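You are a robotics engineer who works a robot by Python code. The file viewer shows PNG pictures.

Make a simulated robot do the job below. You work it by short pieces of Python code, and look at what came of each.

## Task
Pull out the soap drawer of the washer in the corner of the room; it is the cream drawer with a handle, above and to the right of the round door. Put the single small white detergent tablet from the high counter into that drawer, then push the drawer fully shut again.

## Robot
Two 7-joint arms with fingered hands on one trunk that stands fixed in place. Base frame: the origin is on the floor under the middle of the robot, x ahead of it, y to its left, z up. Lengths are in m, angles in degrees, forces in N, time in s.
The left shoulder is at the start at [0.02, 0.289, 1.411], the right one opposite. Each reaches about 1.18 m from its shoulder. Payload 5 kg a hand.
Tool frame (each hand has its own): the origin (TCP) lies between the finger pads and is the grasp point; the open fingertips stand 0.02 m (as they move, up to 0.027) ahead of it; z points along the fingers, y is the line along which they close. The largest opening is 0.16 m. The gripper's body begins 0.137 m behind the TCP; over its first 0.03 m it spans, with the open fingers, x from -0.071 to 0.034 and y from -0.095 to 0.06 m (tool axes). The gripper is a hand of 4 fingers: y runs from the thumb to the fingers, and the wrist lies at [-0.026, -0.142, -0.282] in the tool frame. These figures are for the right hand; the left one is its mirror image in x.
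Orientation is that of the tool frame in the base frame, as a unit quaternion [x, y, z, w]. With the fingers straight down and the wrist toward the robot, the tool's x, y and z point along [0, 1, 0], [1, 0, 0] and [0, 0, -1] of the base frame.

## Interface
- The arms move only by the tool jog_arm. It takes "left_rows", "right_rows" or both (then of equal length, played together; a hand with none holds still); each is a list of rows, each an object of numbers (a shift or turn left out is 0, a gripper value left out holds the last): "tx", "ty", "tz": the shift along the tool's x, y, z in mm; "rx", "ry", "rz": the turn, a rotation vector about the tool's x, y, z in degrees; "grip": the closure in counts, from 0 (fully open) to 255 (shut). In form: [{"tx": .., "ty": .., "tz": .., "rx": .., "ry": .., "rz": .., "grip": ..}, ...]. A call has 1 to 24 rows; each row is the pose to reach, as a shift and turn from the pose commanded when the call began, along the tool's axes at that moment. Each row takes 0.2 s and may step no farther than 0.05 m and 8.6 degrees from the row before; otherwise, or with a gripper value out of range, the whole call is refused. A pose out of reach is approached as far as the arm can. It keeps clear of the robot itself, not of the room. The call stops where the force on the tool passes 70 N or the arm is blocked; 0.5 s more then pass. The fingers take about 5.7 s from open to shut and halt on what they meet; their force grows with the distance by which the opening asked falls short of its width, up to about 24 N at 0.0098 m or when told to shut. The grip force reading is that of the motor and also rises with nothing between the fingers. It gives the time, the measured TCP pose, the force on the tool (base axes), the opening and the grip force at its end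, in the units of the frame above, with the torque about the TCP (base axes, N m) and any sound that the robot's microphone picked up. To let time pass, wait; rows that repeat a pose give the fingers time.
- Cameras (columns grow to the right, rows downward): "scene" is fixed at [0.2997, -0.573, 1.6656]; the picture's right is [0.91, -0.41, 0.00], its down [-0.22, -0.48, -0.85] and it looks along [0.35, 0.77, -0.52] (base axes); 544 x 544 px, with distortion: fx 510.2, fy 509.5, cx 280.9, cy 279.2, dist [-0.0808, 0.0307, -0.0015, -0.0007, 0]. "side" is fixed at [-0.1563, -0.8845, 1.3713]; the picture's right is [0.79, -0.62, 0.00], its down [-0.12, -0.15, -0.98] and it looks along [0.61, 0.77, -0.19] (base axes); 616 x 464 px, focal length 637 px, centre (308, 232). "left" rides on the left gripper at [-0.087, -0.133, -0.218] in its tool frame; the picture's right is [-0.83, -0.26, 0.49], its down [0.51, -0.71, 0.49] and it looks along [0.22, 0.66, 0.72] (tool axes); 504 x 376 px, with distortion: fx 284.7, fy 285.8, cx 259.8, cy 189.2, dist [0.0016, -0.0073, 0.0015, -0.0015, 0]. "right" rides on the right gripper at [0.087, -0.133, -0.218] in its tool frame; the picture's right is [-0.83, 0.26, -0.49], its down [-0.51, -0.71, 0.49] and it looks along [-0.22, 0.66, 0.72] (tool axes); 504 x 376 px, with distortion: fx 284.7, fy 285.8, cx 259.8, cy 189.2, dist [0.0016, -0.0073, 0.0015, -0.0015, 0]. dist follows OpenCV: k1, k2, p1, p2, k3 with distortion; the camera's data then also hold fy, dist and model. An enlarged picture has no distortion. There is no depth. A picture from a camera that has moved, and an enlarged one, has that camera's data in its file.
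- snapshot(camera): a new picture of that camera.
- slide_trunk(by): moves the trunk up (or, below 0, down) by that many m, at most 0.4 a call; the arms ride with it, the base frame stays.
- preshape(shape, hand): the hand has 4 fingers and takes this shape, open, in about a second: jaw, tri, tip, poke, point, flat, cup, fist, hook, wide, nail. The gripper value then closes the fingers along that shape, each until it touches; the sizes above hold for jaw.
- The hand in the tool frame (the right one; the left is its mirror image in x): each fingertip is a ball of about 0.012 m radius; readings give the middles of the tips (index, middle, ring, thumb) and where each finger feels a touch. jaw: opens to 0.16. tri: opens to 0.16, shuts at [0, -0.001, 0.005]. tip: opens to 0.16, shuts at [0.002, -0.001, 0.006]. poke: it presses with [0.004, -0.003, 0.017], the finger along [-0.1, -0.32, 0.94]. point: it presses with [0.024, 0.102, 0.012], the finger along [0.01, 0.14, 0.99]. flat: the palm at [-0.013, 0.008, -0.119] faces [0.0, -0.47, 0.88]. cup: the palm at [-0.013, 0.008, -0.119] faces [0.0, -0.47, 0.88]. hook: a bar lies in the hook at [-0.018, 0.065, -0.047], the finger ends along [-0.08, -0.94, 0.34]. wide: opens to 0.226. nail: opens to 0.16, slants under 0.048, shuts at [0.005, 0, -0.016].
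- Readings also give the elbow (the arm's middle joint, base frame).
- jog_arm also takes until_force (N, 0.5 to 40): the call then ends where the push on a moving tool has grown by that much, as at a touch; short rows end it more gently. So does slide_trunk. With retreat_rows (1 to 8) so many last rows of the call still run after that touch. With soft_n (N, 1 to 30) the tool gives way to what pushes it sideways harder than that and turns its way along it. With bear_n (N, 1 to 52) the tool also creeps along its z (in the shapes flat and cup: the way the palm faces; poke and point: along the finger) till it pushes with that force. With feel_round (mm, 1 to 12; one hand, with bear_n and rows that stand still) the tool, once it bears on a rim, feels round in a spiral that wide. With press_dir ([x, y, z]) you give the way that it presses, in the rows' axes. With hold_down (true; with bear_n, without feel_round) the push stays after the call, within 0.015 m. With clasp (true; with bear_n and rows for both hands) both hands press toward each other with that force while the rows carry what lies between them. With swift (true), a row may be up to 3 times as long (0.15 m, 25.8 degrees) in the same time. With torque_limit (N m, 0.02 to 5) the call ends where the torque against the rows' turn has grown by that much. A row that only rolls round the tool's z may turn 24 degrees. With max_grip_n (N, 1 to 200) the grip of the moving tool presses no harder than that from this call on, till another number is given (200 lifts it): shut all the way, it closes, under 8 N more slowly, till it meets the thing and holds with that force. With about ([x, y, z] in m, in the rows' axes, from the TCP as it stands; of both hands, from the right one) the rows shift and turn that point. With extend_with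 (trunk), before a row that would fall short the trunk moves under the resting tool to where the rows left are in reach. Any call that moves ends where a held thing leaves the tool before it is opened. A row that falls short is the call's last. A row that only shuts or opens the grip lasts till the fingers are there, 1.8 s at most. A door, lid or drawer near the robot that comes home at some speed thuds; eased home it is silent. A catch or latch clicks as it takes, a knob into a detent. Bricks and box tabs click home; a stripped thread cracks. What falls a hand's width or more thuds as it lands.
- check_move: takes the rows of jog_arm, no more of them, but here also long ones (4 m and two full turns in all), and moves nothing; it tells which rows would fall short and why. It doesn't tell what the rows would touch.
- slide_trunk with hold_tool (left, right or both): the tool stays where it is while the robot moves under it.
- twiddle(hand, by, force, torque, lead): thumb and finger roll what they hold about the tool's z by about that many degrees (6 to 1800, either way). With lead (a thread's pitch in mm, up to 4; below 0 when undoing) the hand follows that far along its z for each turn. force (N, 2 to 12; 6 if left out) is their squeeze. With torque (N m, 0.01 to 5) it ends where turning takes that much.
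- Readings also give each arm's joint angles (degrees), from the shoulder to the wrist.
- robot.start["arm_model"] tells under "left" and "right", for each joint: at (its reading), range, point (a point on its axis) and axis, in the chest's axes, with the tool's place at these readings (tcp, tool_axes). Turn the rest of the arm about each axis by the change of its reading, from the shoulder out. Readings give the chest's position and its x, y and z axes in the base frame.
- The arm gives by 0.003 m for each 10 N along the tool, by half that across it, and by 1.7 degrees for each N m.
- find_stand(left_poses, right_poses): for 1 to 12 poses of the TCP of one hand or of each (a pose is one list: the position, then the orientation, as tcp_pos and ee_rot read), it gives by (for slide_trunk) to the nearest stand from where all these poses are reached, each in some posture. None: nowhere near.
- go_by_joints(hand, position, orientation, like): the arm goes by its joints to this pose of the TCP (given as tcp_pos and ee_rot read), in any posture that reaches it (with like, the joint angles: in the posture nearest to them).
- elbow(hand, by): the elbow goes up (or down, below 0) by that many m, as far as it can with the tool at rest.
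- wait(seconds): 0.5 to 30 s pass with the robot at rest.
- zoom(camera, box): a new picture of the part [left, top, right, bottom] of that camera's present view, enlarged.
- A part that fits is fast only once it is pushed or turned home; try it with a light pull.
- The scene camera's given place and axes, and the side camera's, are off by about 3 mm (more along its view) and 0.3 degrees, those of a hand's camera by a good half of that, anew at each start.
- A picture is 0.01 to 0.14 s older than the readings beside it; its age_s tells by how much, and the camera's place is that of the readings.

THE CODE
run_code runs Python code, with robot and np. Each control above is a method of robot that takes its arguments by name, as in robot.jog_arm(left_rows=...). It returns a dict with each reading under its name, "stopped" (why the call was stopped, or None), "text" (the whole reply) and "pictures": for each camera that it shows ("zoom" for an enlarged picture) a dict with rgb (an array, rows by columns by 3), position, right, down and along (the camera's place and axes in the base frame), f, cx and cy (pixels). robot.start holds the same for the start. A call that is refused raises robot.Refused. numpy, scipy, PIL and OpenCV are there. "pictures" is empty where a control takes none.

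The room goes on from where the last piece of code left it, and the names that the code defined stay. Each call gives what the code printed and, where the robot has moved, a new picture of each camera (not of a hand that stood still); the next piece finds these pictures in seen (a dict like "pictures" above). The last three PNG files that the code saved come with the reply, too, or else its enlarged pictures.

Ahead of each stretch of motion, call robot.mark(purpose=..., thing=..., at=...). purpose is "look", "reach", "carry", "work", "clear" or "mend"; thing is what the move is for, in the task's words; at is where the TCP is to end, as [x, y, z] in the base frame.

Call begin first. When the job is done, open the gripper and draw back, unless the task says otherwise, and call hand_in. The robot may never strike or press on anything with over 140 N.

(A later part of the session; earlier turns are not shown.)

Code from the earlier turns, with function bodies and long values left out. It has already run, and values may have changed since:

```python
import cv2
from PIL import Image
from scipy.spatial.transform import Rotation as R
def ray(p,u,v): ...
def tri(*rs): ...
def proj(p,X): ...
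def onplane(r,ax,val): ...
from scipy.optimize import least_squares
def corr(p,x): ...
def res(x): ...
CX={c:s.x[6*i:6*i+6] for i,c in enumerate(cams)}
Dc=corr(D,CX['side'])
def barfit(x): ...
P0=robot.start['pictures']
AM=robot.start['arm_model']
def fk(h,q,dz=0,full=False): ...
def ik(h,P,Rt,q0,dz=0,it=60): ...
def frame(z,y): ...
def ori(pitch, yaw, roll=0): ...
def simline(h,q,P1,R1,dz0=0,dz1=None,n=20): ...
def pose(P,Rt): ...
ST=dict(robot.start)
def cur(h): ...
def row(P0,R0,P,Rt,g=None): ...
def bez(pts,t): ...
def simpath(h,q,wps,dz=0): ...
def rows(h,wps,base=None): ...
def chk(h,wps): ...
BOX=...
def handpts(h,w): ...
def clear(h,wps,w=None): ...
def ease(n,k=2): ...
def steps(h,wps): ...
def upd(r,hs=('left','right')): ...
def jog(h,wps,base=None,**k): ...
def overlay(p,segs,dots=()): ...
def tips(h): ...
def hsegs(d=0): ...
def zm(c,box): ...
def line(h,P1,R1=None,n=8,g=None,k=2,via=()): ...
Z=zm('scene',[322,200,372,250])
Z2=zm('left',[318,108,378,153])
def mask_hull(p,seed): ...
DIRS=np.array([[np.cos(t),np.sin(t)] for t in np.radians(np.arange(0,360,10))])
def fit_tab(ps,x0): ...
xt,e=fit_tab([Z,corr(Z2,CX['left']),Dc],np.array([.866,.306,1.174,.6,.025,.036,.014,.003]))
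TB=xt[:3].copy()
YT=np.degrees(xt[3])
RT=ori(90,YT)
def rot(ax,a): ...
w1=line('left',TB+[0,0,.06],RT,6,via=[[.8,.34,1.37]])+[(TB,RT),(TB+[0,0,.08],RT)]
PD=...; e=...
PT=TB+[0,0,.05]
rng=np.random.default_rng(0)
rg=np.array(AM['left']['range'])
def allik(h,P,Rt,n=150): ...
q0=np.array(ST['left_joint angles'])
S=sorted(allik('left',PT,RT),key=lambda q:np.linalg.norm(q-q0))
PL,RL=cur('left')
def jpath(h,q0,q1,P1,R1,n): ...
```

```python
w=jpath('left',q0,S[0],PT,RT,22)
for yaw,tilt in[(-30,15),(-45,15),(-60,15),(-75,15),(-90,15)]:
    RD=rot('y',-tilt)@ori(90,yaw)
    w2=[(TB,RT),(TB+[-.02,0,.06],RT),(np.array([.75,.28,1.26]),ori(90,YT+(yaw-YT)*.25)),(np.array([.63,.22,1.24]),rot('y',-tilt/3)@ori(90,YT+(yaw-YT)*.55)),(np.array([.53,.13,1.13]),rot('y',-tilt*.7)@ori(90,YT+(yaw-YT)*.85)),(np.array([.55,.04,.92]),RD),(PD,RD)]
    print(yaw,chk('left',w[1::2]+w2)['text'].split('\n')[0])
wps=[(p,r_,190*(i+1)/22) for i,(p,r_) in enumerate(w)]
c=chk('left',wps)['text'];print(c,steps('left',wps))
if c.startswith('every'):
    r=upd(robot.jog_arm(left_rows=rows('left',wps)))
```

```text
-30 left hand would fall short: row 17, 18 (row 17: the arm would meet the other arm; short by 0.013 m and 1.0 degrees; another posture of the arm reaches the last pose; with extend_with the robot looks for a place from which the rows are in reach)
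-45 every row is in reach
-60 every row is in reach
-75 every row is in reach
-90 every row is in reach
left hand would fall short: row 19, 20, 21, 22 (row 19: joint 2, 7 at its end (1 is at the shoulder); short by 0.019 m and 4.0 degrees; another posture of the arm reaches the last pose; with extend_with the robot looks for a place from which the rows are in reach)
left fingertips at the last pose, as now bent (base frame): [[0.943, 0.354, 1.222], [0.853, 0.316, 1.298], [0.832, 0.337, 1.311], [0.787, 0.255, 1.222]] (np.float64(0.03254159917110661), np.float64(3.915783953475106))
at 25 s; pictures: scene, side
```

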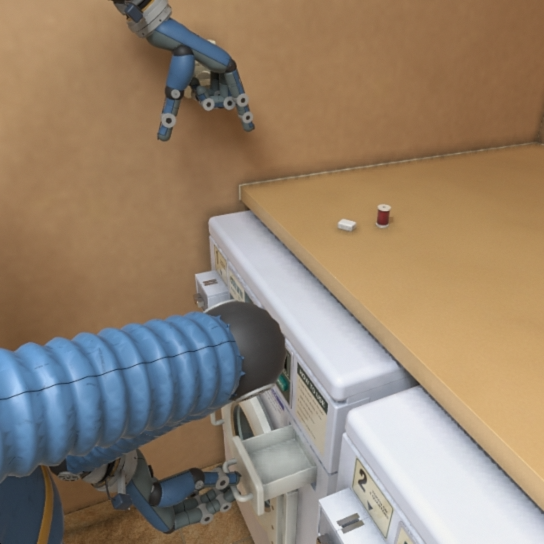

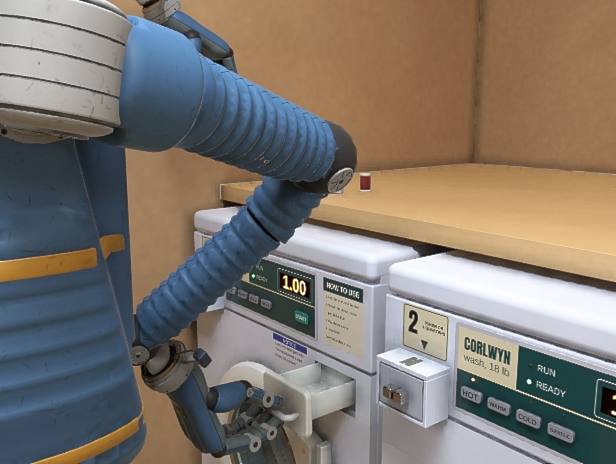

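```python
PH=TB+[-.01,.015,.11]
qh,e=ik('left',PH,RT,S[0]);print(qh,e)
robot.mark(purpose='reach',thing='detergent tablet',at=(TB+[0,0,.04]).tolist())
r=upd(robot.go_by_joints(hand='left',position=PH.tolist(),orientation=R.from_matrix(RT).as_quat().tolist(),like=qh.tolist()))
if not r['stopped'] and np.linalg.norm(cur('left')[0]-PH)<.01:
    r=jog('left',line('left',TB+[0,0,.04],RT,20,(0,190),k=1,via=[TB+[0,0,.07]]))
    a=zm('left',[200,120,360,240]);b=zm('side',[285,125,395,208]);c=zm('scene',[300,155,400,255])
```

```text
[138.4807   5.3198  10.0619  76.7789 -50.3738 -40.6899  67.1206] 2.6640343557260788e-05
t 29.4 stopped None
   left_tcp_pos: [0.856, 0.3208, 1.284]
   left_ee_rot: [0.479, 0.878, 0.0, 0.001]
   left_contact_force: [0.2, 0.1, -0.7]
   left_wrist_torque: [0.02, -0.01, -0.02]
   left_gripper_width: 0.1519
   left_finger_force: 0.0
   left_shape: nail
   left_fingertips: [[-0.0002, 0.0899, 0.0034], [0.0153, -0.0055, -0.0736], [0.0452, -0.0107, -0.0854], [-0.0002, -0.0934, 0.0029]]
   left_joint angles: [140.4, 3.0, 7.3, 78.7, -46.7, -38.7, 66.1]
   left_elbow: [0.3334, 0.3076, 1.7323]
   right_tcp_pos: [0.4765, 0.0305, 0.8154]
   right_ee_rot: [0.558, -0.532, 0.443, -0.457]
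   right_contact_force: [-0.1, -0.9, 1.0]
   right_wrist_torque: [-0.11, 0.02, 0.1]
   right_gripper_width: 0.0089
   right_finger_force: 24.3
   right_shape: jaw
   right_fingertips: [[0.0113, 0.0173, 0.0059], [-0.0188, 0.0182, 0.0053], [-0.0481, 0.0137, -0.0003], [0.0005, -0.0142, 0.0039]]
   right_touch: [[0.0114, 0.0082, 0.0063], [-0.0192, 0.0081, 0.0065], [-0.0446, 0.0062, 0.0054], [0.0006, -0.0042, 0.0054]]
   right_joint angles: [79.2, -15.1, 35.5, 108.8, -149.9, -83.7, -28.5]
   right_elbow: [0.4346, -0.152, 1.3043]
   trunk travel left (down, up): [-0.413, 0.277]
   chest position: [0.0101, 0.0034, 1.41]
t 34.2 stopped None
   left_tcp_pos: [0.8674, 0.3078, 1.214]
   left_ee_rot: [0.479, 0.878, 0.0, 0.0]
   left_contact_force: [-0.9, -0.9, -0.4]
   left_wrist_torque: [-0.03, 0.0, -0.01]
   left_gripper_width: 0.0446
   left_finger_force: 5.0
   left_shape: nail
   left_fingertips: [[-0.004, 0.0323, -0.0149], [0.0165, -0.0058, -0.0751], [0.0452, -0.0108, -0.088], [-0.0034, -0.0353, -0.016]]
   left_joint angles: [135.0, 0.2, 5.4, 78.9, -48.5, -33.6, 71.5]
   left_elbow: [0.3602, 0.2855, 1.7007]
   left joints allow a turn about the tool's z of: [110.0, -60.0]
   trunk travel left (down, up): [-0.413, 0.277]
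   chest position: [0.0104, 0.0032, 1.4102]
at 34 s; pictures: scene, left, side, 098_zoom.png, 099_zoom.png, 100_zoom.png
```

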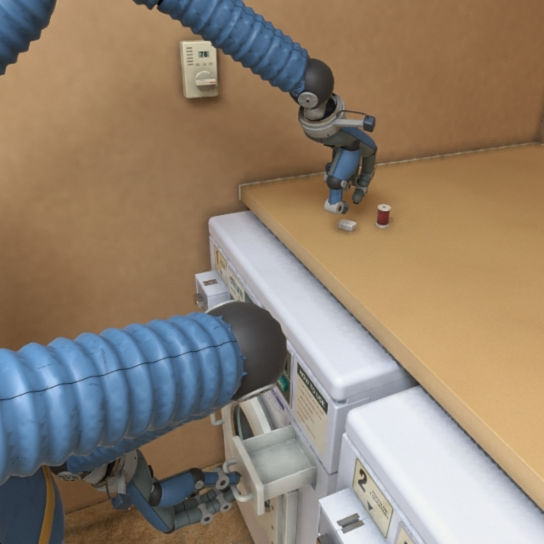

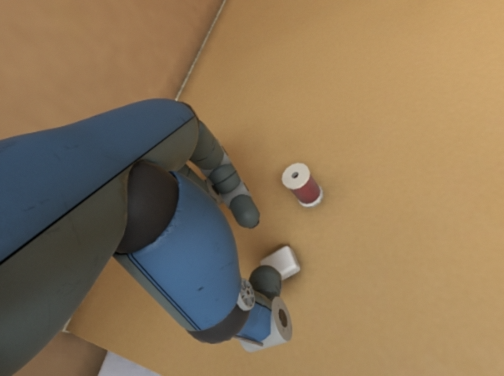

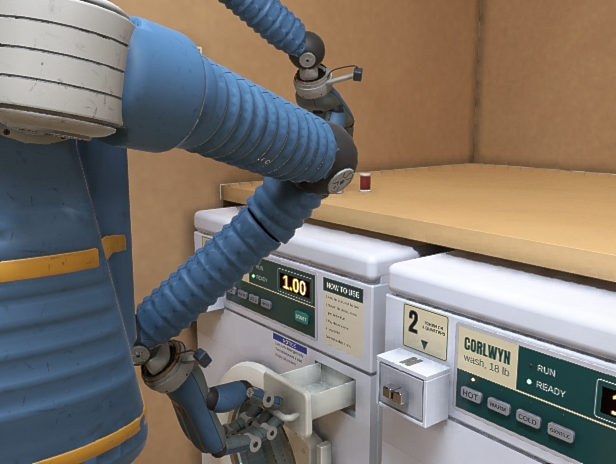

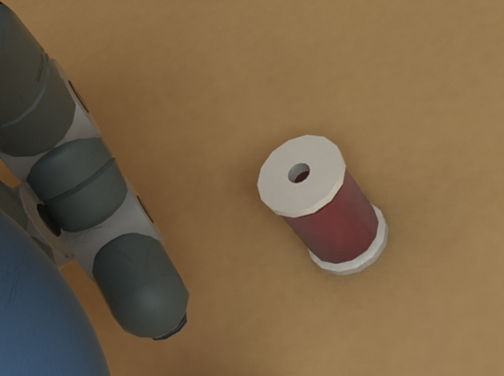

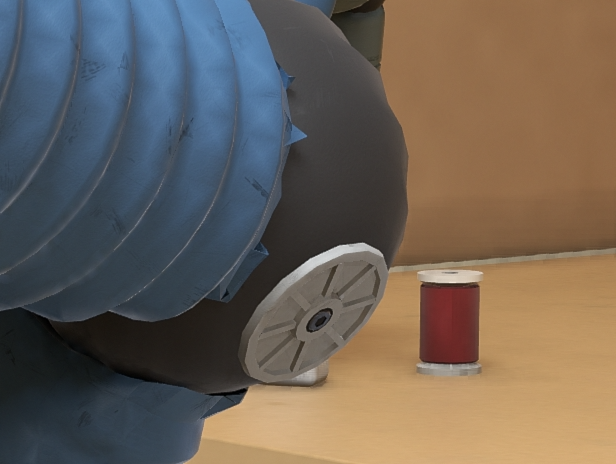

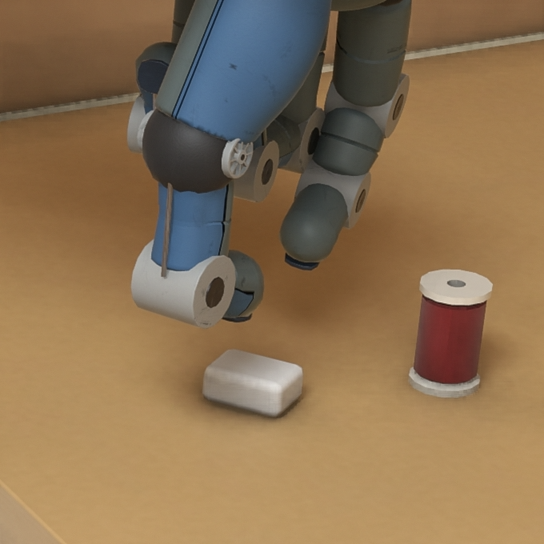

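```python
def boxsegs(c_,Rz,dim):
    cs={(i,j,k):c_+Rz@(np.array([i,j,k])*dim/2) for i in(-1,1) for j in(-1,1) for k in(-1,1)}
    return [(cs[p],cs[q]) for p in cs for q in cs if p<q and sum(x!=y for x,y in zip(p,q))==1]
a=zm('left',[200,180,360,300]);c=zm('scene',[310,170,390,250])
sg=boxsegs(TB,rot('z',YT),xt[4:7])
for n,p in zip('ac',(a,c)):Image.fromarray(overlay(p,sg,tips('left'))).save(n+'.png')
P,Rt=cur('left');print(Rt.T@(TB-P))
```

```text
[ 0.0001 -0.0015  0.0403]
at 34 s; pictures: a.png, c.png
```

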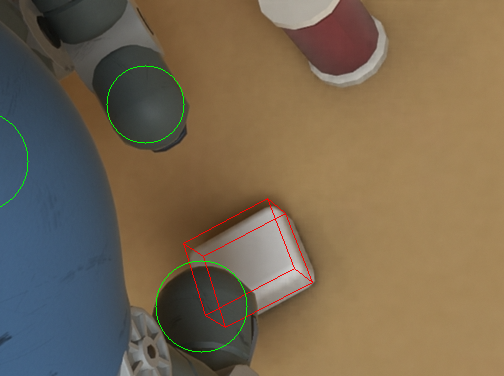

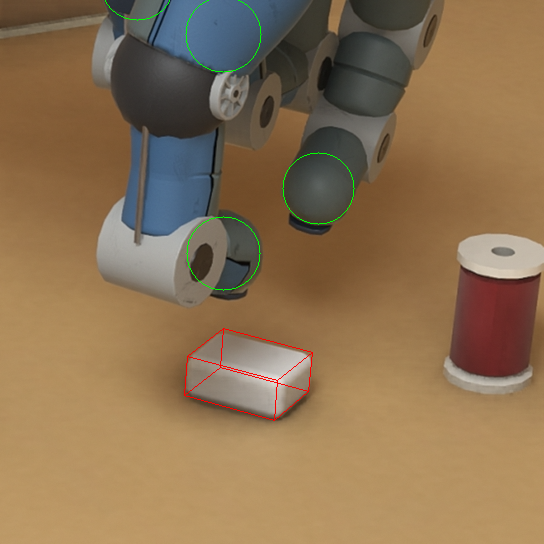

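```python
PK=TB+RT@[.004,.0012,0];PK[2]=1.1712
robot.mark(purpose='reach',thing='detergent tablet',at=PK.tolist())
r=jog('left',line('left',PK,None,6,(190,196),via=[PK+[0,0,.025]]))
if not r['stopped']:
    r=upd(robot.jog_arm(left_rows=[{'tz':0}]*2,bear_n=3),('left',))
    r=upd(robot.jog_arm(left_rows=[{'grip':255}]*2,bear_n=3,max_grip_n=6),('left',))
a=zm('left',[190,170,350,290]);c=zm('scene',[310,180,390,260])
```

```text
t 35.9 stopped None
   left_tcp_pos: [0.8629, 0.3112, 1.1708]
   left_ee_rot: [0.478, 0.879, 0.0, 0.0]
   left_contact_force: [-0.5, -0.1, -0.1]
   left_wrist_torque: [0.0, -0.03, -0.01]
   left_gripper_width: 0.0375
   left_finger_force: 0.0
   left_shape: nail
   left_fingertips: [[-0.0049, 0.0328, -0.0154], [0.0156, -0.0051, -0.0743], [0.0453, -0.0107, -0.087], [-0.0028, -0.0315, -0.0164]]
   left_joint angles: [132.5, -1.6, 2.6, 80.6, -49.0, -28.9, 74.6]
   left_elbow: [0.3722, 0.276, 1.6847]
   left joints allow a turn about the tool's z of: [110.0, -70.0]
   trunk travel left (down, up): [-0.413, 0.277]
   chest position: [0.0106, 0.0032, 1.4102]
t 36.7 stopped None
   left_tcp_pos: [0.8621, 0.3114, 1.17]
   left_ee_rot: [0.479, 0.878, 0.001, 0.0]
   left_contact_force: [0.2, 0.9, -0.4]
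   left_mean force: [-0.27, 0.14, 0.03]
   left_wrist_torque: [0.0, 0.03, 0.03]
   left_gripper_width: 0.0375
   left_finger_force: 0.2
   left_shape: nail
   left_fingertips: [[-0.0049, 0.0328, -0.0154], [0.0156, -0.0051, -0.0743], [0.0453, -0.0107, -0.087], [-0.0028, -0.0315, -0.0164]]
   left_joint angles: [132.4, -1.8, 2.4, 80.7, -49.1, -28.6, 74.9]
   left_elbow: [0.3724, 0.2724, 1.6854]
   left joints allow a turn about the tool's z of: [110.0, -70.0]
   trunk travel left (down, up): [-0.413, 0.277]
   chest position: [0.0105, 0.0031, 1.4102]
t 38.9 stopped None
   left_tcp_pos: [0.8634, 0.3116, 1.1678]
   left_ee_rot: [0.479, 0.878, 0.0, 0.0]
   left_contact_force: [-1.0, -0.3, 3.9]
   left_mean force: [-0.41, 0.46, 3.51]
   left_wrist_torque: [0.01, 0.01, 0.01]
   left_gripper_width: 0.0208
   left_finger_force: 6.0
   left_shape: nail
   left_fingertips: [[-0.0065, 0.0209, -0.0158], [0.0165, -0.004, -0.0909], [0.0449, -0.0066, -0.1026], [-0.0033, -0.0258, -0.0184]]
   left_touch: [[-0.0063, 0.0111, -0.0141], -, -, [-0.0029, -0.0162, -0.0143]]
   left_joint angles: [132.1, -1.8, 2.3, 80.5, -49.0, -28.5, 74.9]
   left_elbow: [0.3774, 0.2732, 1.6841]
   left joints allow a turn about the tool's z of: [110.0, -70.0]
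   trunk travel left (down, up): [-0.413, 0.277]
   chest position: [0.01, 0.0031, 1.4102]
at 39 s; pictures: scene, left, side, 107_zoom.png, 108_zoom.png
```

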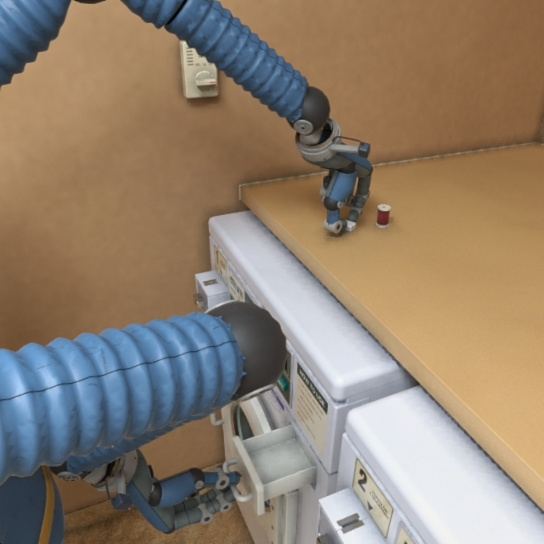

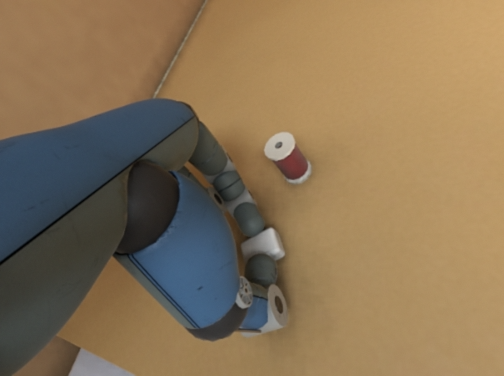

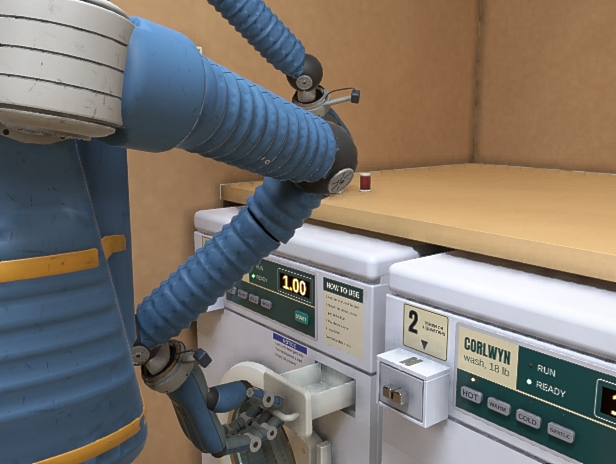

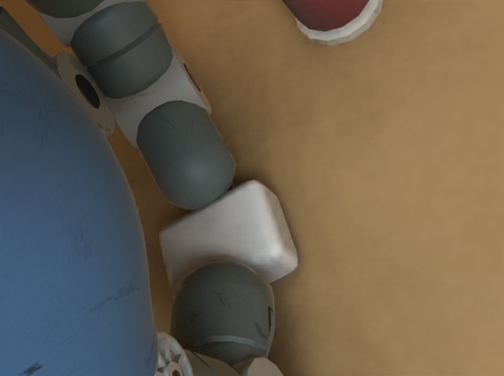

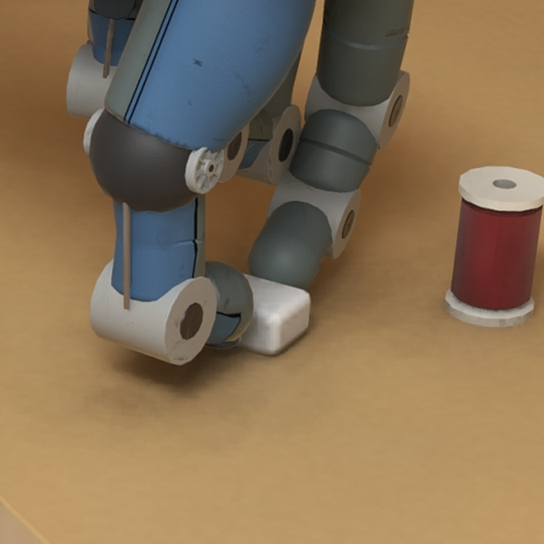

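```python
P,Rt=cur('left');lf=seen['left']
def tt(x):return Rt.T@(x[0]-P),np.round(x[1],4)
print('idx dip',tt(tri(ray(c,346,222),ray(a,197,88))))
print('thumb ip',tt(tri(ray(c,191,321),ray(lf,278,305))))
print('thumb mcp',tt(tri(ray(c,206,170),ray(lf,245,292))))
for n,uv,x in[('idx dip',(346,222),-.02),('idx pip',(400,105),-.024),('th ip',(191,321),-.02),('ring',(75,80),.06)]:
    o,d=ray(c,*uv);print(n,onplane((Rt.T@(o-P),Rt.T@d),0,x))
TBT=Rt.T@(TB-P);print(TBT)
robot.mark(purpose='carry',thing='detergent tablet',at=[.575,.035,.84])
r=upd(robot.jog_arm(left_rows=[{'tz':-v} for v in(5,13,21,29,37)]),('left',))
a=zm('left',[170,130,370,340]);c=zm('scene',[295,140,395,240])
```

```text
idx dip (array([-0.0191,  0.0383, -0.0255]), array([0.0012, 0.0012]))
thumb ip (array([-0.013 , -0.062 , -0.0278]), array([0.0011, 0.0011]))
thumb mcp (array([-0.0174, -0.0678, -0.082 ]), array([0.0007, 0.0007]))
idx dip [-0.02    0.0394 -0.0253]
idx pip [-0.024   0.0659 -0.0589]
th ip [-0.02   -0.0743 -0.0342]
ring [ 0.06   -0.0079 -0.0735]
[-0.0053 -0.0002 -0.0059]
t 40.4 stopped None
   left_tcp_pos: [0.8625, 0.3099, 1.2026]
   left_ee_rot: [0.479, 0.878, 0.001, 0.0]
   left_contact_force: [-0.2, -1.1, -0.2]
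   left_wrist_torque: [0.03, 0.01, -0.02]
   left_gripper_width: 0.0204
   left_finger_force: 6.1
   left_shape: nail
   left_fingertips: [[-0.0065, 0.0209, -0.0158], [0.0165, -0.0043, -0.0923], [0.0449, -0.0066, -0.1026], [-0.0033, -0.0275, -0.0183]]
   left_touch: [[-0.0058, 0.0107, -0.013], -, -, [-0.0035, -0.0157, -0.0133]]
   left_joint angles: [134.7, -0.8, 3.7, 80.1, -47.6, -31.4, 71.9]
   left_elbow: [0.3642, 0.2835, 1.7]
   left joints allow a turn about the tool's z of: [110.0, -70.0]
   trunk travel left (down, up): [-0.413, 0.277]
   chest position: [0.0103, 0.0031, 1.4102]
at 40 s; pictures: scene, left, side, 111_zoom.png, 112_zoom.png
```

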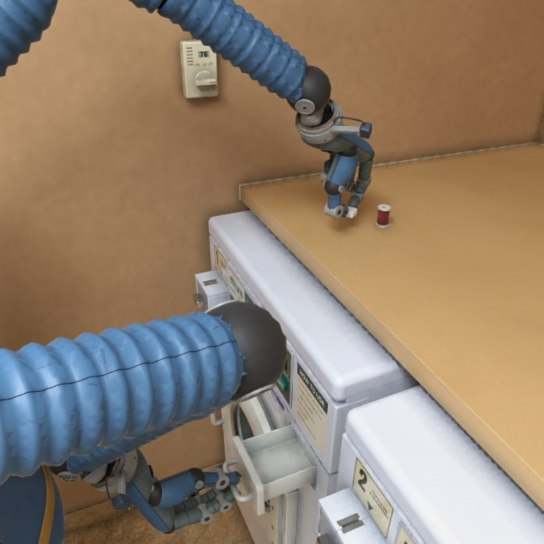

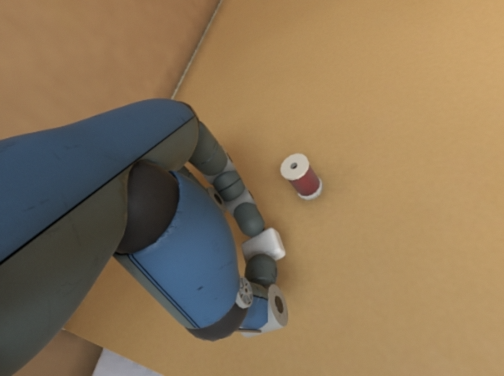

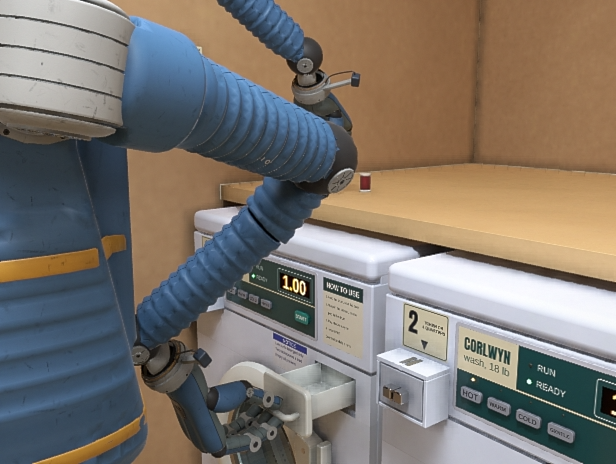

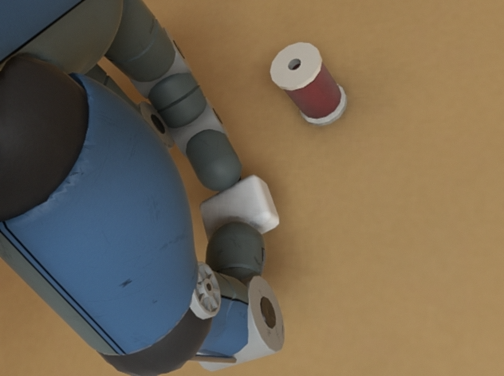

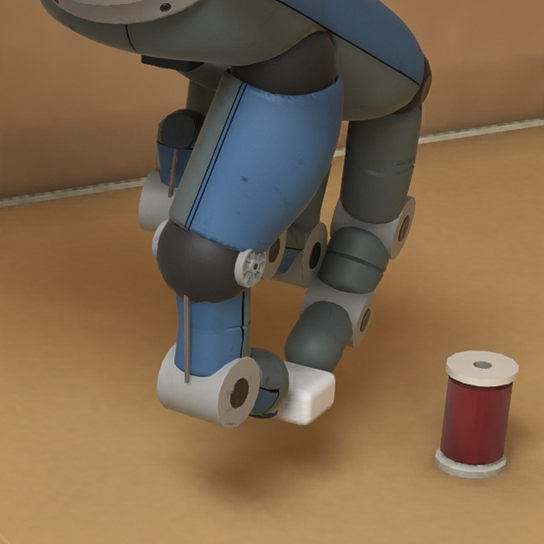

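```python
from scipy.optimize import differential_evolution
def nailpts(o=0):
    p=[]
    def cap(a,b,r,n=4):p.extend([(np.array(a)+(np.array(b)-a)*t,r) for t in np.linspace(0,1,n)])
    cap([-.007,-.063-o,-.028],[.009,-.063-o,-.028],.0155,3)
    cap([-.003,-.027-o,-.017],[.001,-.063-o,-.028],.014)
    cap([.001,-.063-o,-.028],[.002,-.068-o,-.082],.015);p.append((np.array([.002,-.068-o,-.082]),.022))
    cap([.002,-.068-o,-.09],[-.01,-.04,-.15],.025)
    cap([-.0065,.021+o,-.015],[-.007,.039+o,-.0255],.013,3)
    cap([-.013,.039+o,-.0255],[-.001,.039+o,-.0255],.0135,2)
    cap([-.007,.039+o,-.0255],[-.011,.066+o,-.059],.013)
    cap([-.018,.066+o,-.059],[-.004,.066+o,-.059],.015,2)
    cap([-.011,.066+o,-.059],[-.02,.065,-.115],.018)
    for x in(.016,.047):
        cap([x,0,-.065],[x,.04,-.055],.018);cap([x,.04,-.055],[x+.008,.06,-.115],.02)
    cap([.055,.05,-.12],[.05,-.03,-.18],.028)
    p+=[(np.array([.02,-.02,-.16]),.06),(np.array([.026,-.09,-.215]),.06),(np.array([.026,-.142,-.282]),.055),(np.array([-.087,-.133,-.218]),.03)]
    return np.array([x for x,_ in p]),np.array([x for _,x in p])
OB={'face':([.631,-.075,0],[1.3,.61,1.115]),'panel':([.618,.08,.89],[.7,.46,1.06]),'lid':([.622,-.075,1.04],[1.3,.61,1.117]),'front':([.504,-.034,.766],[.523,.104,.864]),'lw':([.52,.086,.80],[.64,.094,.853]),'rw':([.52,-.025,.80],[.64,-.017,.853]),'floor':([.52,-.025,.80],[.64,.094,.808]),
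'rhand':([.30,-.02,.72],[.50,.09,.89]),'rwrist':([.17,-.09,.88],[.335,.11,1.07]),'cb1':BOX['cb1'],'counter':BOX['counter']}
LO=np.array([v[0] for v in OB.values()]);HI=np.array([v[1] for v in OB.values()])
NP,NR=nailpts(.007)
def cl(P,Rt,pts=None):
    pp,rr=pts or (NP,NR)
    X=P+pp@Rt.T
    return (np.linalg.norm(np.maximum(0,np.maximum(LO[:,None]-X,X-HI[:,None])),axis=2)-rr).min(1)
def rd(x):return rot('y',-x[4])@ori(90,x[3])@rot('x',x[5])
def cost(x,m=.005):
    Rt=rd(x);P=x[:3]-Rt@TBT;d=cl(P,Rt)
    mm=np.array([.012,.02,.02,m,m,m,.001,.02,.04,.03,.03])
    return x[2]+20*np.maximum(0,mm-d).sum()+1e-4*np.degrees(np.arccos(-Rt[2,2]))
for yr in[(-55,-40),(-75,-55),(-100,-75),(-140,-100)]:
    s_=differential_evolution(cost,[(.54,.615),(0,.07),(.812,.89),yr,(0,40),(-40,40)],seed=1,maxiter=120,popsize=15,tol=1e-5)
    x=s_.x;Rt=rd(x);P=x[:3]-Rt@TBT
    print(x,cl(P,Rt).round(3),Rt[:,2],'wrist',P+Rt@[.026,-.142,-.282])
```

```text
[  0.561    0.07     0.8805 -54.9898  31.5711 -18.0042] [0.033 0.02  0.053 0.005 0.005 0.068 0.045 0.03  0.04  0.219 0.192] [ 0.649  -0.2532 -0.7174] wrist [0.3607 0.2683 1.0141]
[  0.5516   0.0698   0.8613 -74.9791  21.7322   1.3618] [0.02  0.02  0.038 0.005 0.005 0.035 0.049 0.029 0.04  0.258 0.178] [ 0.3644  0.023  -0.9309] wrist [0.4437 0.2084 1.119 ]
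[  0.5495   0.031    0.8541 -87.8959  11.0956   0.8471] [0.014 0.02  0.023 0.005 0.005 0.005 0.042 0.025 0.071 0.28  0.147] [ 0.1919  0.0148 -0.9813] wrist [0.5217 0.1698 1.1321]
[   0.555     0.0002    0.859  -100.4419   22.5294  -13.478 ] [0.03  0.022 0.026 0.005 0.005 0.005 0.043 0.021 0.105 0.245 0.153] [ 0.3336 -0.2292 -0.9144] wrist [0.527  0.1934 1.1023]
at 40 s; pictures: none, as the robot has not moved
```

```python
print('start',tri(ray(corr(P0['side'],CX['side']),301,317),ray(corr(P0['scene'],CX['scene']),280,380)))
OB['panel']=([.619,.11,.905],[.7,.46,.96]);OB['face']=([.629,-.075,0],[1.3,.61,1.115])
LO=np.array([v[0] for v in OB.values()]);HI=np.array([v[1] for v in OB.values()])
def cost(x,m=.004):
    Rt=rd(x);P=x[:3]-Rt@TBT;d=cl(P,Rt)
    mm=np.array([.012,.02,.02,m+.002,m,m,.001,.02,.04,.03,.03])
    return x[2]+5*np.maximum(0,mm-d).sum()+5e-5*np.degrees(np.arccos(-Rt[2,2]))
sol=[]
for yr in[(-75,-50),(-90,-75),(-110,-90),(-140,-110)]:
    s_=differential_evolution(cost,[(.55,.6),(.01,.06),(.82,.87),yr,(5,35),(-25,25)],seed=1,maxiter=300,popsize=15,tol=1e-6)
    x=s_.x;Rt=rd(x);P=x[:3]-Rt@TBT;sol.append(x)
    print(x,cl(P,Rt).round(3),Rt[:,2],'wrist',P+Rt@[.026,-.142,-.282])
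```

```text
start (array([0.6281, 0.1399, 0.9393]), [0.0002900339514179337, 0.00029003395141778763])
[  0.5527   0.06     0.8615 -74.9997  17.2338   1.4673] [0.012 0.034 0.03  0.006 0.004 0.027 0.049 0.029 0.04  0.263 0.171] [ 0.2898  0.0247 -0.9568] wrist [0.4655 0.1982 1.1272]
[  0.5545   0.06     0.8516 -86.824   16.6841  16.1871] [0.012 0.051 0.032 0.006 0.004 0.007 0.032 0.02  0.04  0.323 0.162] [ 0.2609  0.2783 -0.9244] wrist [0.4938 0.1208 1.1515]
[  0.5531   0.0304   0.8529 -90.2064  11.5985   0.023 ] [0.012 0.046 0.02  0.006 0.004 0.004 0.04  0.024 0.08  0.276 0.142] [ 0.2011  0.0004 -0.9796] wrist [0.5287 0.172  1.1298]
[   0.5779    0.0192    0.8638 -110.0001   24.8151    1.5106] [0.012 0.02  0.02  0.013 0.026 0.004 0.046 0.02  0.105 0.288 0.138] [ 0.4277  0.0248 -0.9036] wrist [0.5289 0.1349 1.1493]
at 40 s; pictures: none, as the robot has not moved
```

```python
xd=np.array([.556,.035,.854,-88,15,2]);RD=rd(xd);PD=xd[:3]-RD@TBT
print(PD,cl(PD,RD).round(3))
PA=PD+[-.012,0,.05]
P,Rt=cur('left')
def sm(t):return np.clip(t,0,1)
wps=[(bez([P,[.80,.29,1.28],[.50,.17,1.33],[.50,.045,1.06],PA],t),rd([0,0,0,YT+(xd[3]-YT)*sm(t*1.12),xd[4]*sm(t*1.12),xd[5]*t])) for t in ease(24,2)]
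print(steps('left',wps))
print(dict(zip(OB,np.min([cl(p,r_) for p,r_ in wps],0).round(3))))
def segd(X,a,b):
    t=np.clip((X-a)@(b-a)/((b-a)@(b-a)),0,1);return np.linalg.norm(X-a-t[:,None]*(b-a),axis=1)
o=fk('right',ST['right_joint angles'],0,True)[2]
print('to right forearm axis',min((segd(p+NP@r_.T,o[3],o[5])-NR).min() for p,r_ in wps))
print(chk('left',wps)['text'].split('\n')[0]);print(chk('left',wps[1::2]+[(PD,RD)])['text'].split('\n')[0])
qs,e=simpath('left',ST['left_joint angles'],wps);print(qs[2::3].round(),e,[fk('left',q,0,True)[2][3].round(2).tolist() for q in qs[2::3]])
```

```text
[0.5626 0.0352 0.8496] [0.013 0.048 0.027 0.01  0.004 0.004 0.041 0.025 0.065 0.283 0.155]
(np.float64(0.03480338829525446), np.float64(6.195103300301709))
{'face': np.float64(0.025), 'panel': np.float64(0.055), 'lid': np.float64(0.02), 'front': np.float64(0.038), 'lw': np.float64(0.052), 'rw': np.float64(0.05), 'floor': np.float64(0.091), 'rhand': np.float64(0.031), 'rwrist': np.float64(0.057), 'cb1': np.float64(0.312), 'counter': np.float64(0.042)}
to right forearm axis 0.15113307042438534
every row is in reach
every row is in reach
[[140.   3.   6.  88. -52. -23.  65.]
 [150.   7.   7. 104. -60. -12.  57.]
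 [157.   7.   5. 117. -68.   2.  50.]
 [159.  -1.   2. 127. -67.  20.  38.]
 [153.  -9.   2. 131. -63.  34.  21.]
 [141. -15.   3. 128. -61.  42.   5.]
 [128. -21.   2. 118. -64.  44.  -5.]
 [119. -21.   0. 112. -61.  43.  -9.]] 9.969806520990312e-05 [[0.33, 0.31, 1.73], [0.27, 0.34, 1.78], [0.23, 0.34, 1.81], [0.22, 0.28, 1.82], [0.25, 0.22, 1.79], [0.32, 0.17, 1.73], [0.37, 0.13, 1.64], [0.4, 0.13, 1.58]]
at 40 s; pictures: scene, side
```

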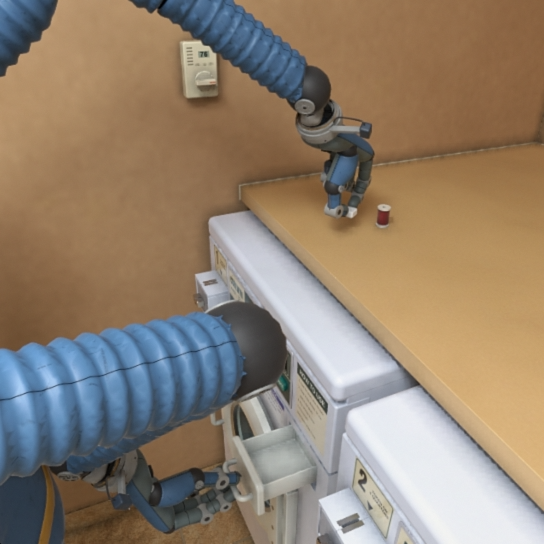

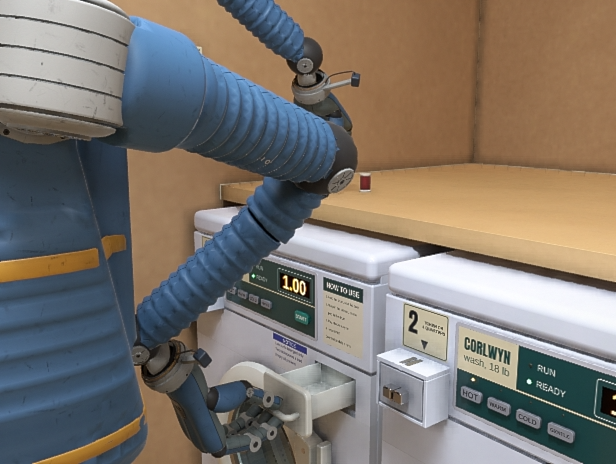

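```python
wps=[(bez([P,[.78,.29,1.28],[.46,.18,1.33],[.49,.05,1.06],PA],t),rd([0,0,0,YT+(xd[3]-YT)*sm(t*1.12),xd[4]*sm(t*1.25),xd[5]*t])) for t in ease(24,2)]
cc=np.array([cl(p,r_) for p,r_ in wps]);print(dict(zip(OB,cc.min(0).round(3).tolist())),cc[:,2].round(3),steps('left',wps))
c=chk('left',wps)['text'];print(c)
if c.startswith('every') and cc.min()>.02:
    robot.mark(purpose='carry',thing='detergent tablet',at=PD.tolist())
    r=upd(robot.jog_arm(left_rows=rows('left',wps)))
    a=zm('left',[130,130,410,340]);b=zm('side',[210,280,400,440]);c=zm('scene',[195,345,355,505])
```

```text
{'face': 0.025, 'panel': 0.055, 'lid': 0.02, 'front': 0.038, 'lw': 0.052, 'rw': 0.05, 'floor': 0.091, 'rhand': 0.031, 'rwrist': 0.057, 'cb1': 0.312, 'counter': 0.042} [0.092 0.102 0.114 0.124 0.131 0.136 0.138 0.137 0.132 0.127 0.118 0.106
 0.095 0.087 0.079 0.067 0.051 0.043 0.044 0.043 0.039 0.03  0.023 0.02 ] (np.float64(0.03527141336029694), np.float64(6.203854571781212))
every row is in reach
left fingertips at the last pose, as now bent (base frame): [[0.542, 0.015, 0.913], [0.543, 0.038, 0.993], [0.568, 0.041, 1.012], [0.542, 0.063, 0.918]]
t 46.2 stopped None
   left_tcp_pos: [0.5504, 0.0358, 0.9007]
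   left_ee_rot: [0.991, 0.021, 0.128, -0.014]
   left_contact_force: [0.8, 0.7, -0.7]
   left_wrist_torque: [0.04, -0.01, 0.03]
   left_gripper_width: 0.0195
   left_finger_force: 6.5
   left_shape: nail
   left_fingertips: [[-0.0065, 0.0209, -0.0158], [0.0165, -0.0043, -0.0923], [0.0449, -0.0066, -0.1026], [-0.0042, -0.026, -0.0174]]
   left_touch: [[-0.0025, 0.0112, -0.0089], -, -, [0.0003, -0.0151, -0.0062]]
   left_joint angles: [119.0, -11.0, 8.1, 112.6, -59.9, 33.5, -18.0]
   left_elbow: [0.4197, 0.1983, 1.5967]
   right_tcp_pos: [0.4765, 0.0304, 0.8154]
   right_ee_rot: [0.559, -0.532, 0.442, -0.458]
   right_contact_force: [0.7, -0.2, 1.3]
   right_wrist_torque: [-0.11, 0.01, 0.11]
   right_gripper_width: 0.0087
   right_finger_force: 24.3
   right_shape: jaw
   right_fingertips: [[0.0113, 0.0173, 0.0059], [-0.0188, 0.0182, 0.0053], [-0.0481, 0.0137, -0.0003], [0.0005, -0.0142, 0.0039]]
   right_touch: [[0.0117, 0.0089, 0.0055], [-0.0189, 0.0081, 0.0059], [-0.0447, 0.0071, 0.0052], [0.0, -0.0039, 0.0058]]
   right_joint angles: [79.1, -15.1, 35.5, 108.5, -149.8, -83.6, -28.7]
   right_elbow: [0.4337, -0.1522, 1.305]
   left joints allow a turn about the tool's z of: [80.0, -50.0]
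   trunk travel left (down, up): [-0.413, 0.277]
   chest position: [0.0106, 0.0014, 1.4104]
at 46 s; pictures: scene, left, side, 119_zoom.png, 120_zoom.png, 121_zoom.png
```

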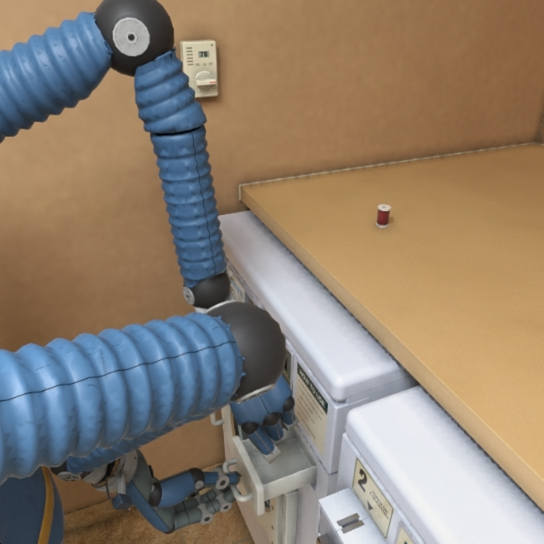

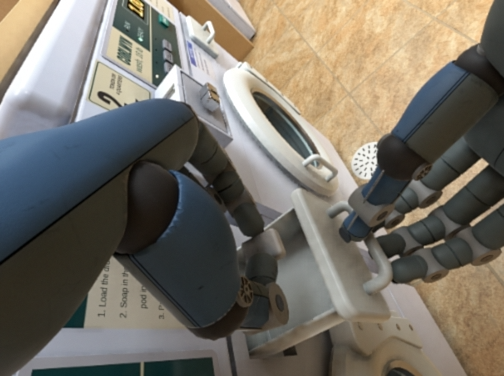

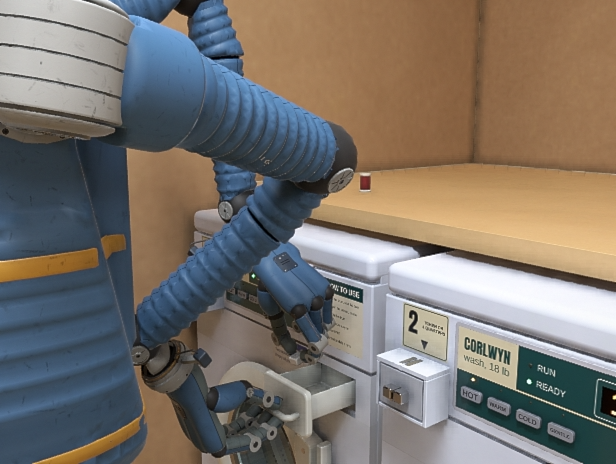

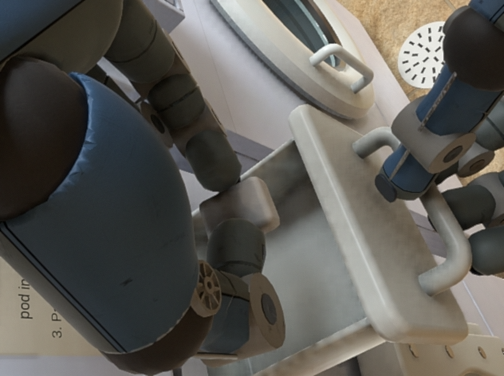

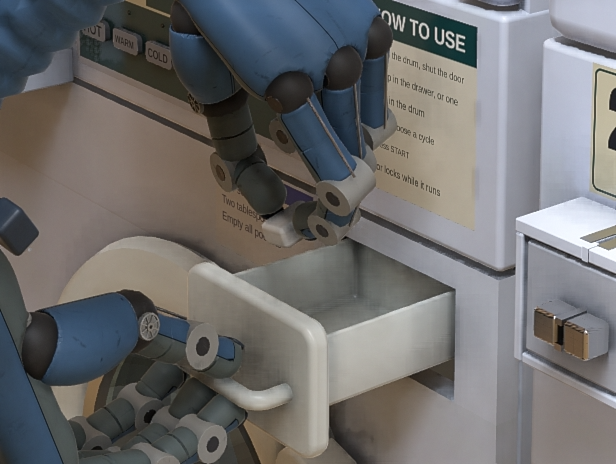

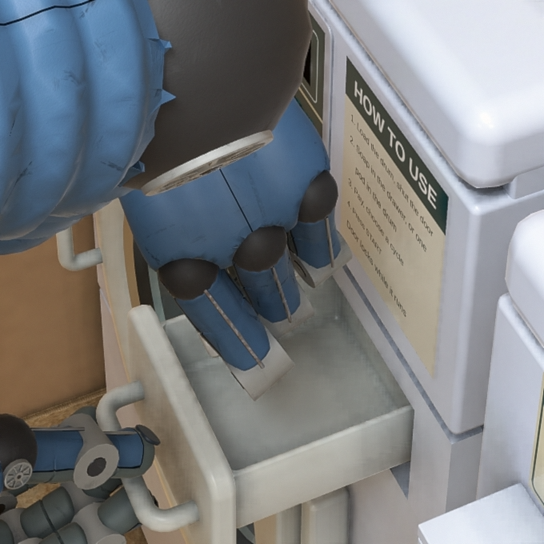

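```python
P,Rt=cur('left');np0,nr0=nailpts(0)
dots=[(P+Rt@x,r_) for x,r_ in zip(np0[:-4],nr0[:-4])]
sg=boxsegs(np.array([.5785,.0345,.83]),np.eye(3),np.array([.111,.111,.044]))+boxsegs(P+Rt@TBT,Rt,np.array([.033,.026,.014]))
Image.fromarray(overlay(a,sg)).save('a.png')
for n,p in zip('bc',(b,c)):Image.fromarray(overlay(p,sg,dots)).save(n+'.png')
print('ring pip',tri(ray(b,380,128),ray(c,328,264)),'ring mcp',tri(ray(b,376,36),ray(c,317,197)))
```

```text
ring pip (array([ 0.586 , -0.0044,  0.9717]), [0.0001230497081088368, 0.00012304970810901825]) ring mcp (array([ 0.572 , -0.0174,  1.0395]), [0.00037362081189225456, 0.0003736208118922236])
at 46 s; pictures: a.png, b.png, c.png
```

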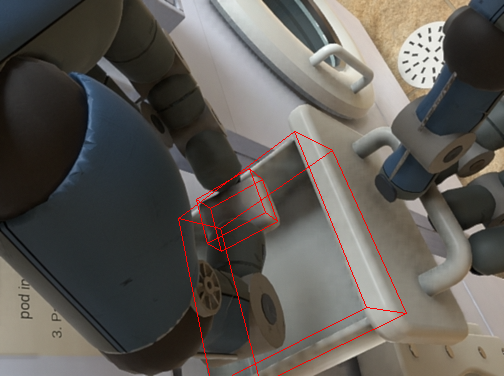

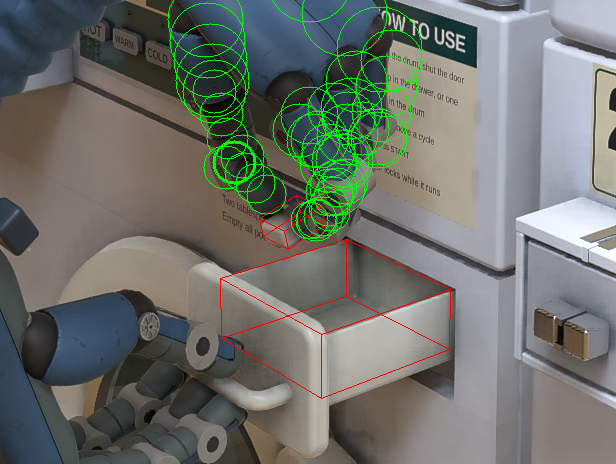

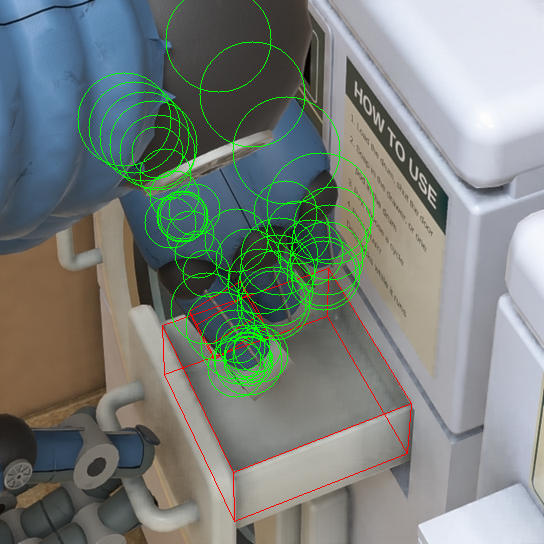

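```python
PD2=PD+[.004,.003,0]
robot.mark(purpose='carry',thing='detergent tablet',at=PD2.tolist())
r=upd(robot.jog_arm(left_rows=rows('left',line('left',PD2,None,8,via=[PD2+[-.003,0,.025]])),until_force=3))
a=zm('left',[130,130,410,340]);b=zm('side',[230,310,390,440]);c=zm('right',[110,226,310,376])
```

```text
t 49.1 stopped None
   left_tcp_pos: [0.5685, 0.0379, 0.8492]
   left_ee_rot: [0.992, 0.021, 0.127, -0.014]
   left_contact_force: [0.0, -0.3, -0.5]
   left_wrist_torque: [0.01, -0.02, 0.04]
   left_gripper_width: 0.0185
   left_finger_force: 5.6
   left_shape: nail
   left_fingertips: [[-0.0065, 0.0209, -0.0158], [0.0165, -0.0043, -0.0923], [0.0449, -0.0066, -0.1026], [-0.0042, -0.026, -0.0174]]
   left_touch: [[-0.0023, 0.0109, -0.0085], -, -, [0.0004, -0.0159, -0.0062]]
   left_joint angles: [111.9, -10.7, 6.5, 106.2, -60.5, 33.7, -18.7]
   left_elbow: [0.439, 0.2023, 1.5458]
   right_tcp_pos: [0.4764, 0.0302, 0.8154]
   right_ee_rot: [0.558, -0.533, 0.442, -0.457]
   right_contact_force: [-1.4, -0.9, 2.3]
   right_wrist_torque: [-0.08, 0.02, 0.08]
   right_gripper_width: 0.0082
   right_finger_force: 23.9
   right_shape: jaw
   right_fingertips: [[0.0103, 0.016, 0.0064], [-0.0188, 0.0182, 0.0053], [-0.0491, 0.0143, -0.0005], [-0.0009, -0.0143, 0.0045]]
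   right_touch: [[0.0104, 0.0075, 0.0063], [-0.0189, 0.0076, 0.0056], [-0.0444, 0.0059, 0.0051], [-0.0012, -0.0033, 0.0057]]
   right_joint angles: [79.1, -15.1, 35.5, 108.5, -149.8, -83.6, -28.6]
   right_elbow: [0.4337, -0.1522, 1.305]
   left joints allow a turn about the tool's z of: [80.0, -80.0]
   trunk travel left (down, up): [-0.413, 0.277]
   chest position: [0.0107, 0.0014, 1.4104]
at 49 s; pictures: scene, left, side, 124_zoom.png, 125_zoom.png, 126_zoom.png
```

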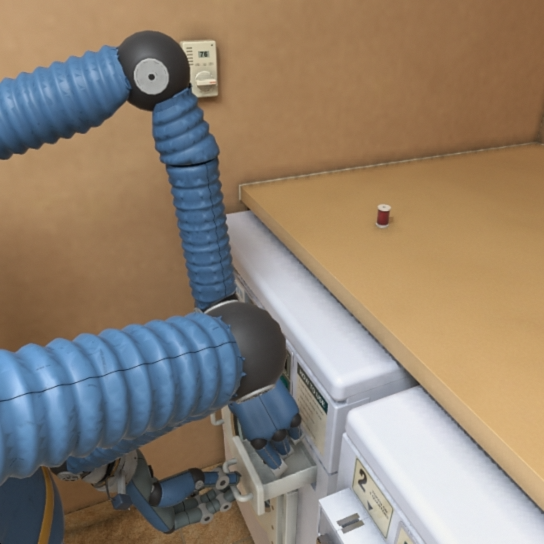

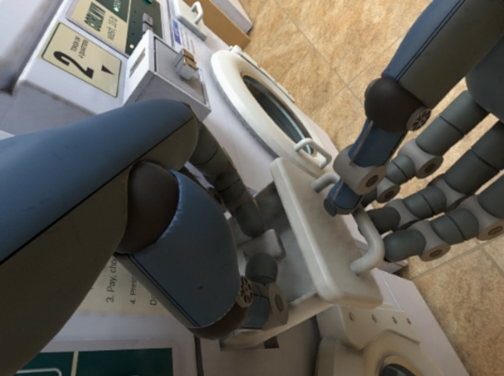

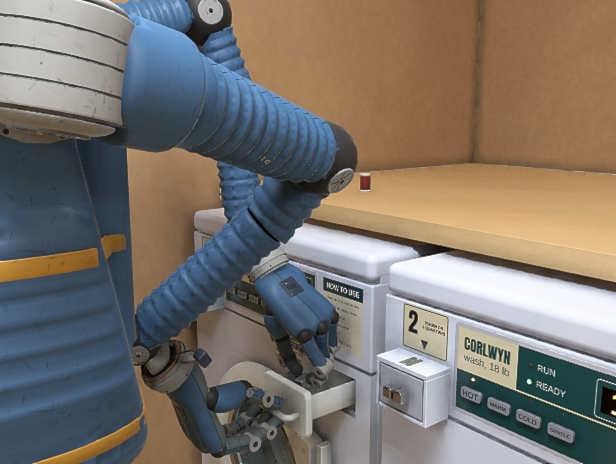

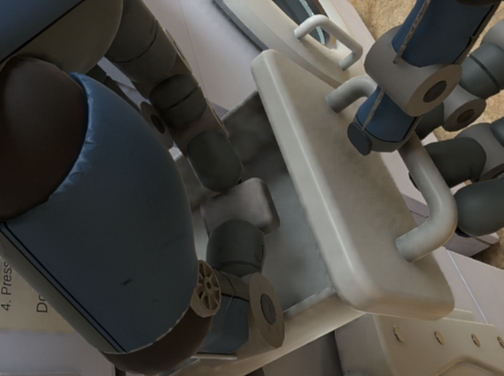

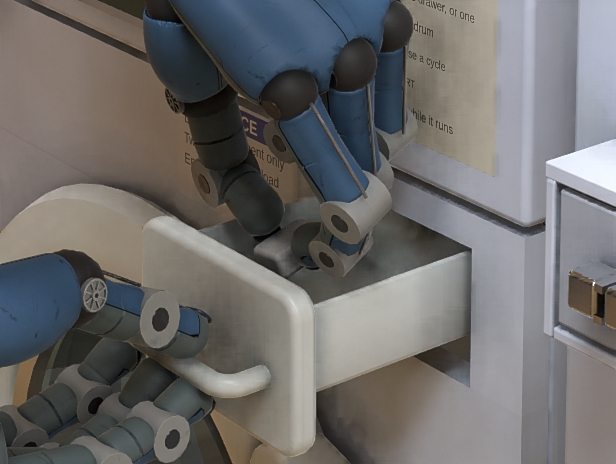

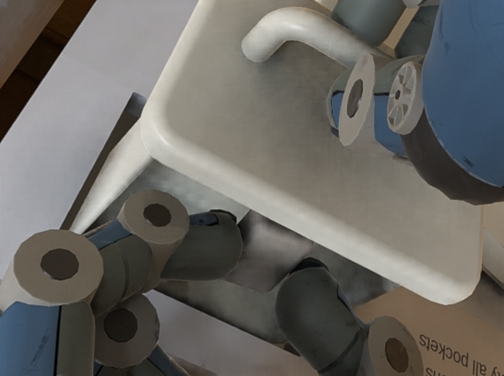

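```python
PC=np.array([.48,.22,1.06])
robot.mark(purpose='clear',thing='detergent tablet',at=PC.tolist())
r=upd(robot.jog_arm(left_rows=[{'grip':194}]),('left',))
a=zm('left',[130,130,410,340]);b=zm('side',[230,310,390,440]);c=zm('scene',[215,405,335,525])
```

```text
t 50.6 stopped None
   left_tcp_pos: [0.5687, 0.0378, 0.8493]
   left_ee_rot: [0.992, 0.021, 0.127, -0.014]
   left_contact_force: [0.3, -0.2, -0.3]
   left_mean force: [0.1, 0.15, -0.02]
   left_wrist_torque: [-0.02, 0.0, 0.01]
   left_gripper_width: 0.037
   left_finger_force: 0.2
   left_shape: nail
   left_fingertips: [[-0.0051, 0.0324, -0.0141], [0.0157, -0.0058, -0.0741], [0.0447, -0.0113, -0.0875], [-0.003, -0.0329, -0.017]]
   left_joint angles: [111.9, -10.7, 6.5, 106.2, -60.4, 33.7, -18.8]
   left_elbow: [0.439, 0.2023, 1.5458]
   left joints allow a turn about the tool's z of: [80.0, -80.0]
   trunk travel left (down, up): [-0.413, 0.277]
   chest position: [0.0107, 0.0014, 1.4104]
at 51 s; pictures: scene, left, side, 129_zoom.png, 130_zoom.png, 131_zoom.png
```

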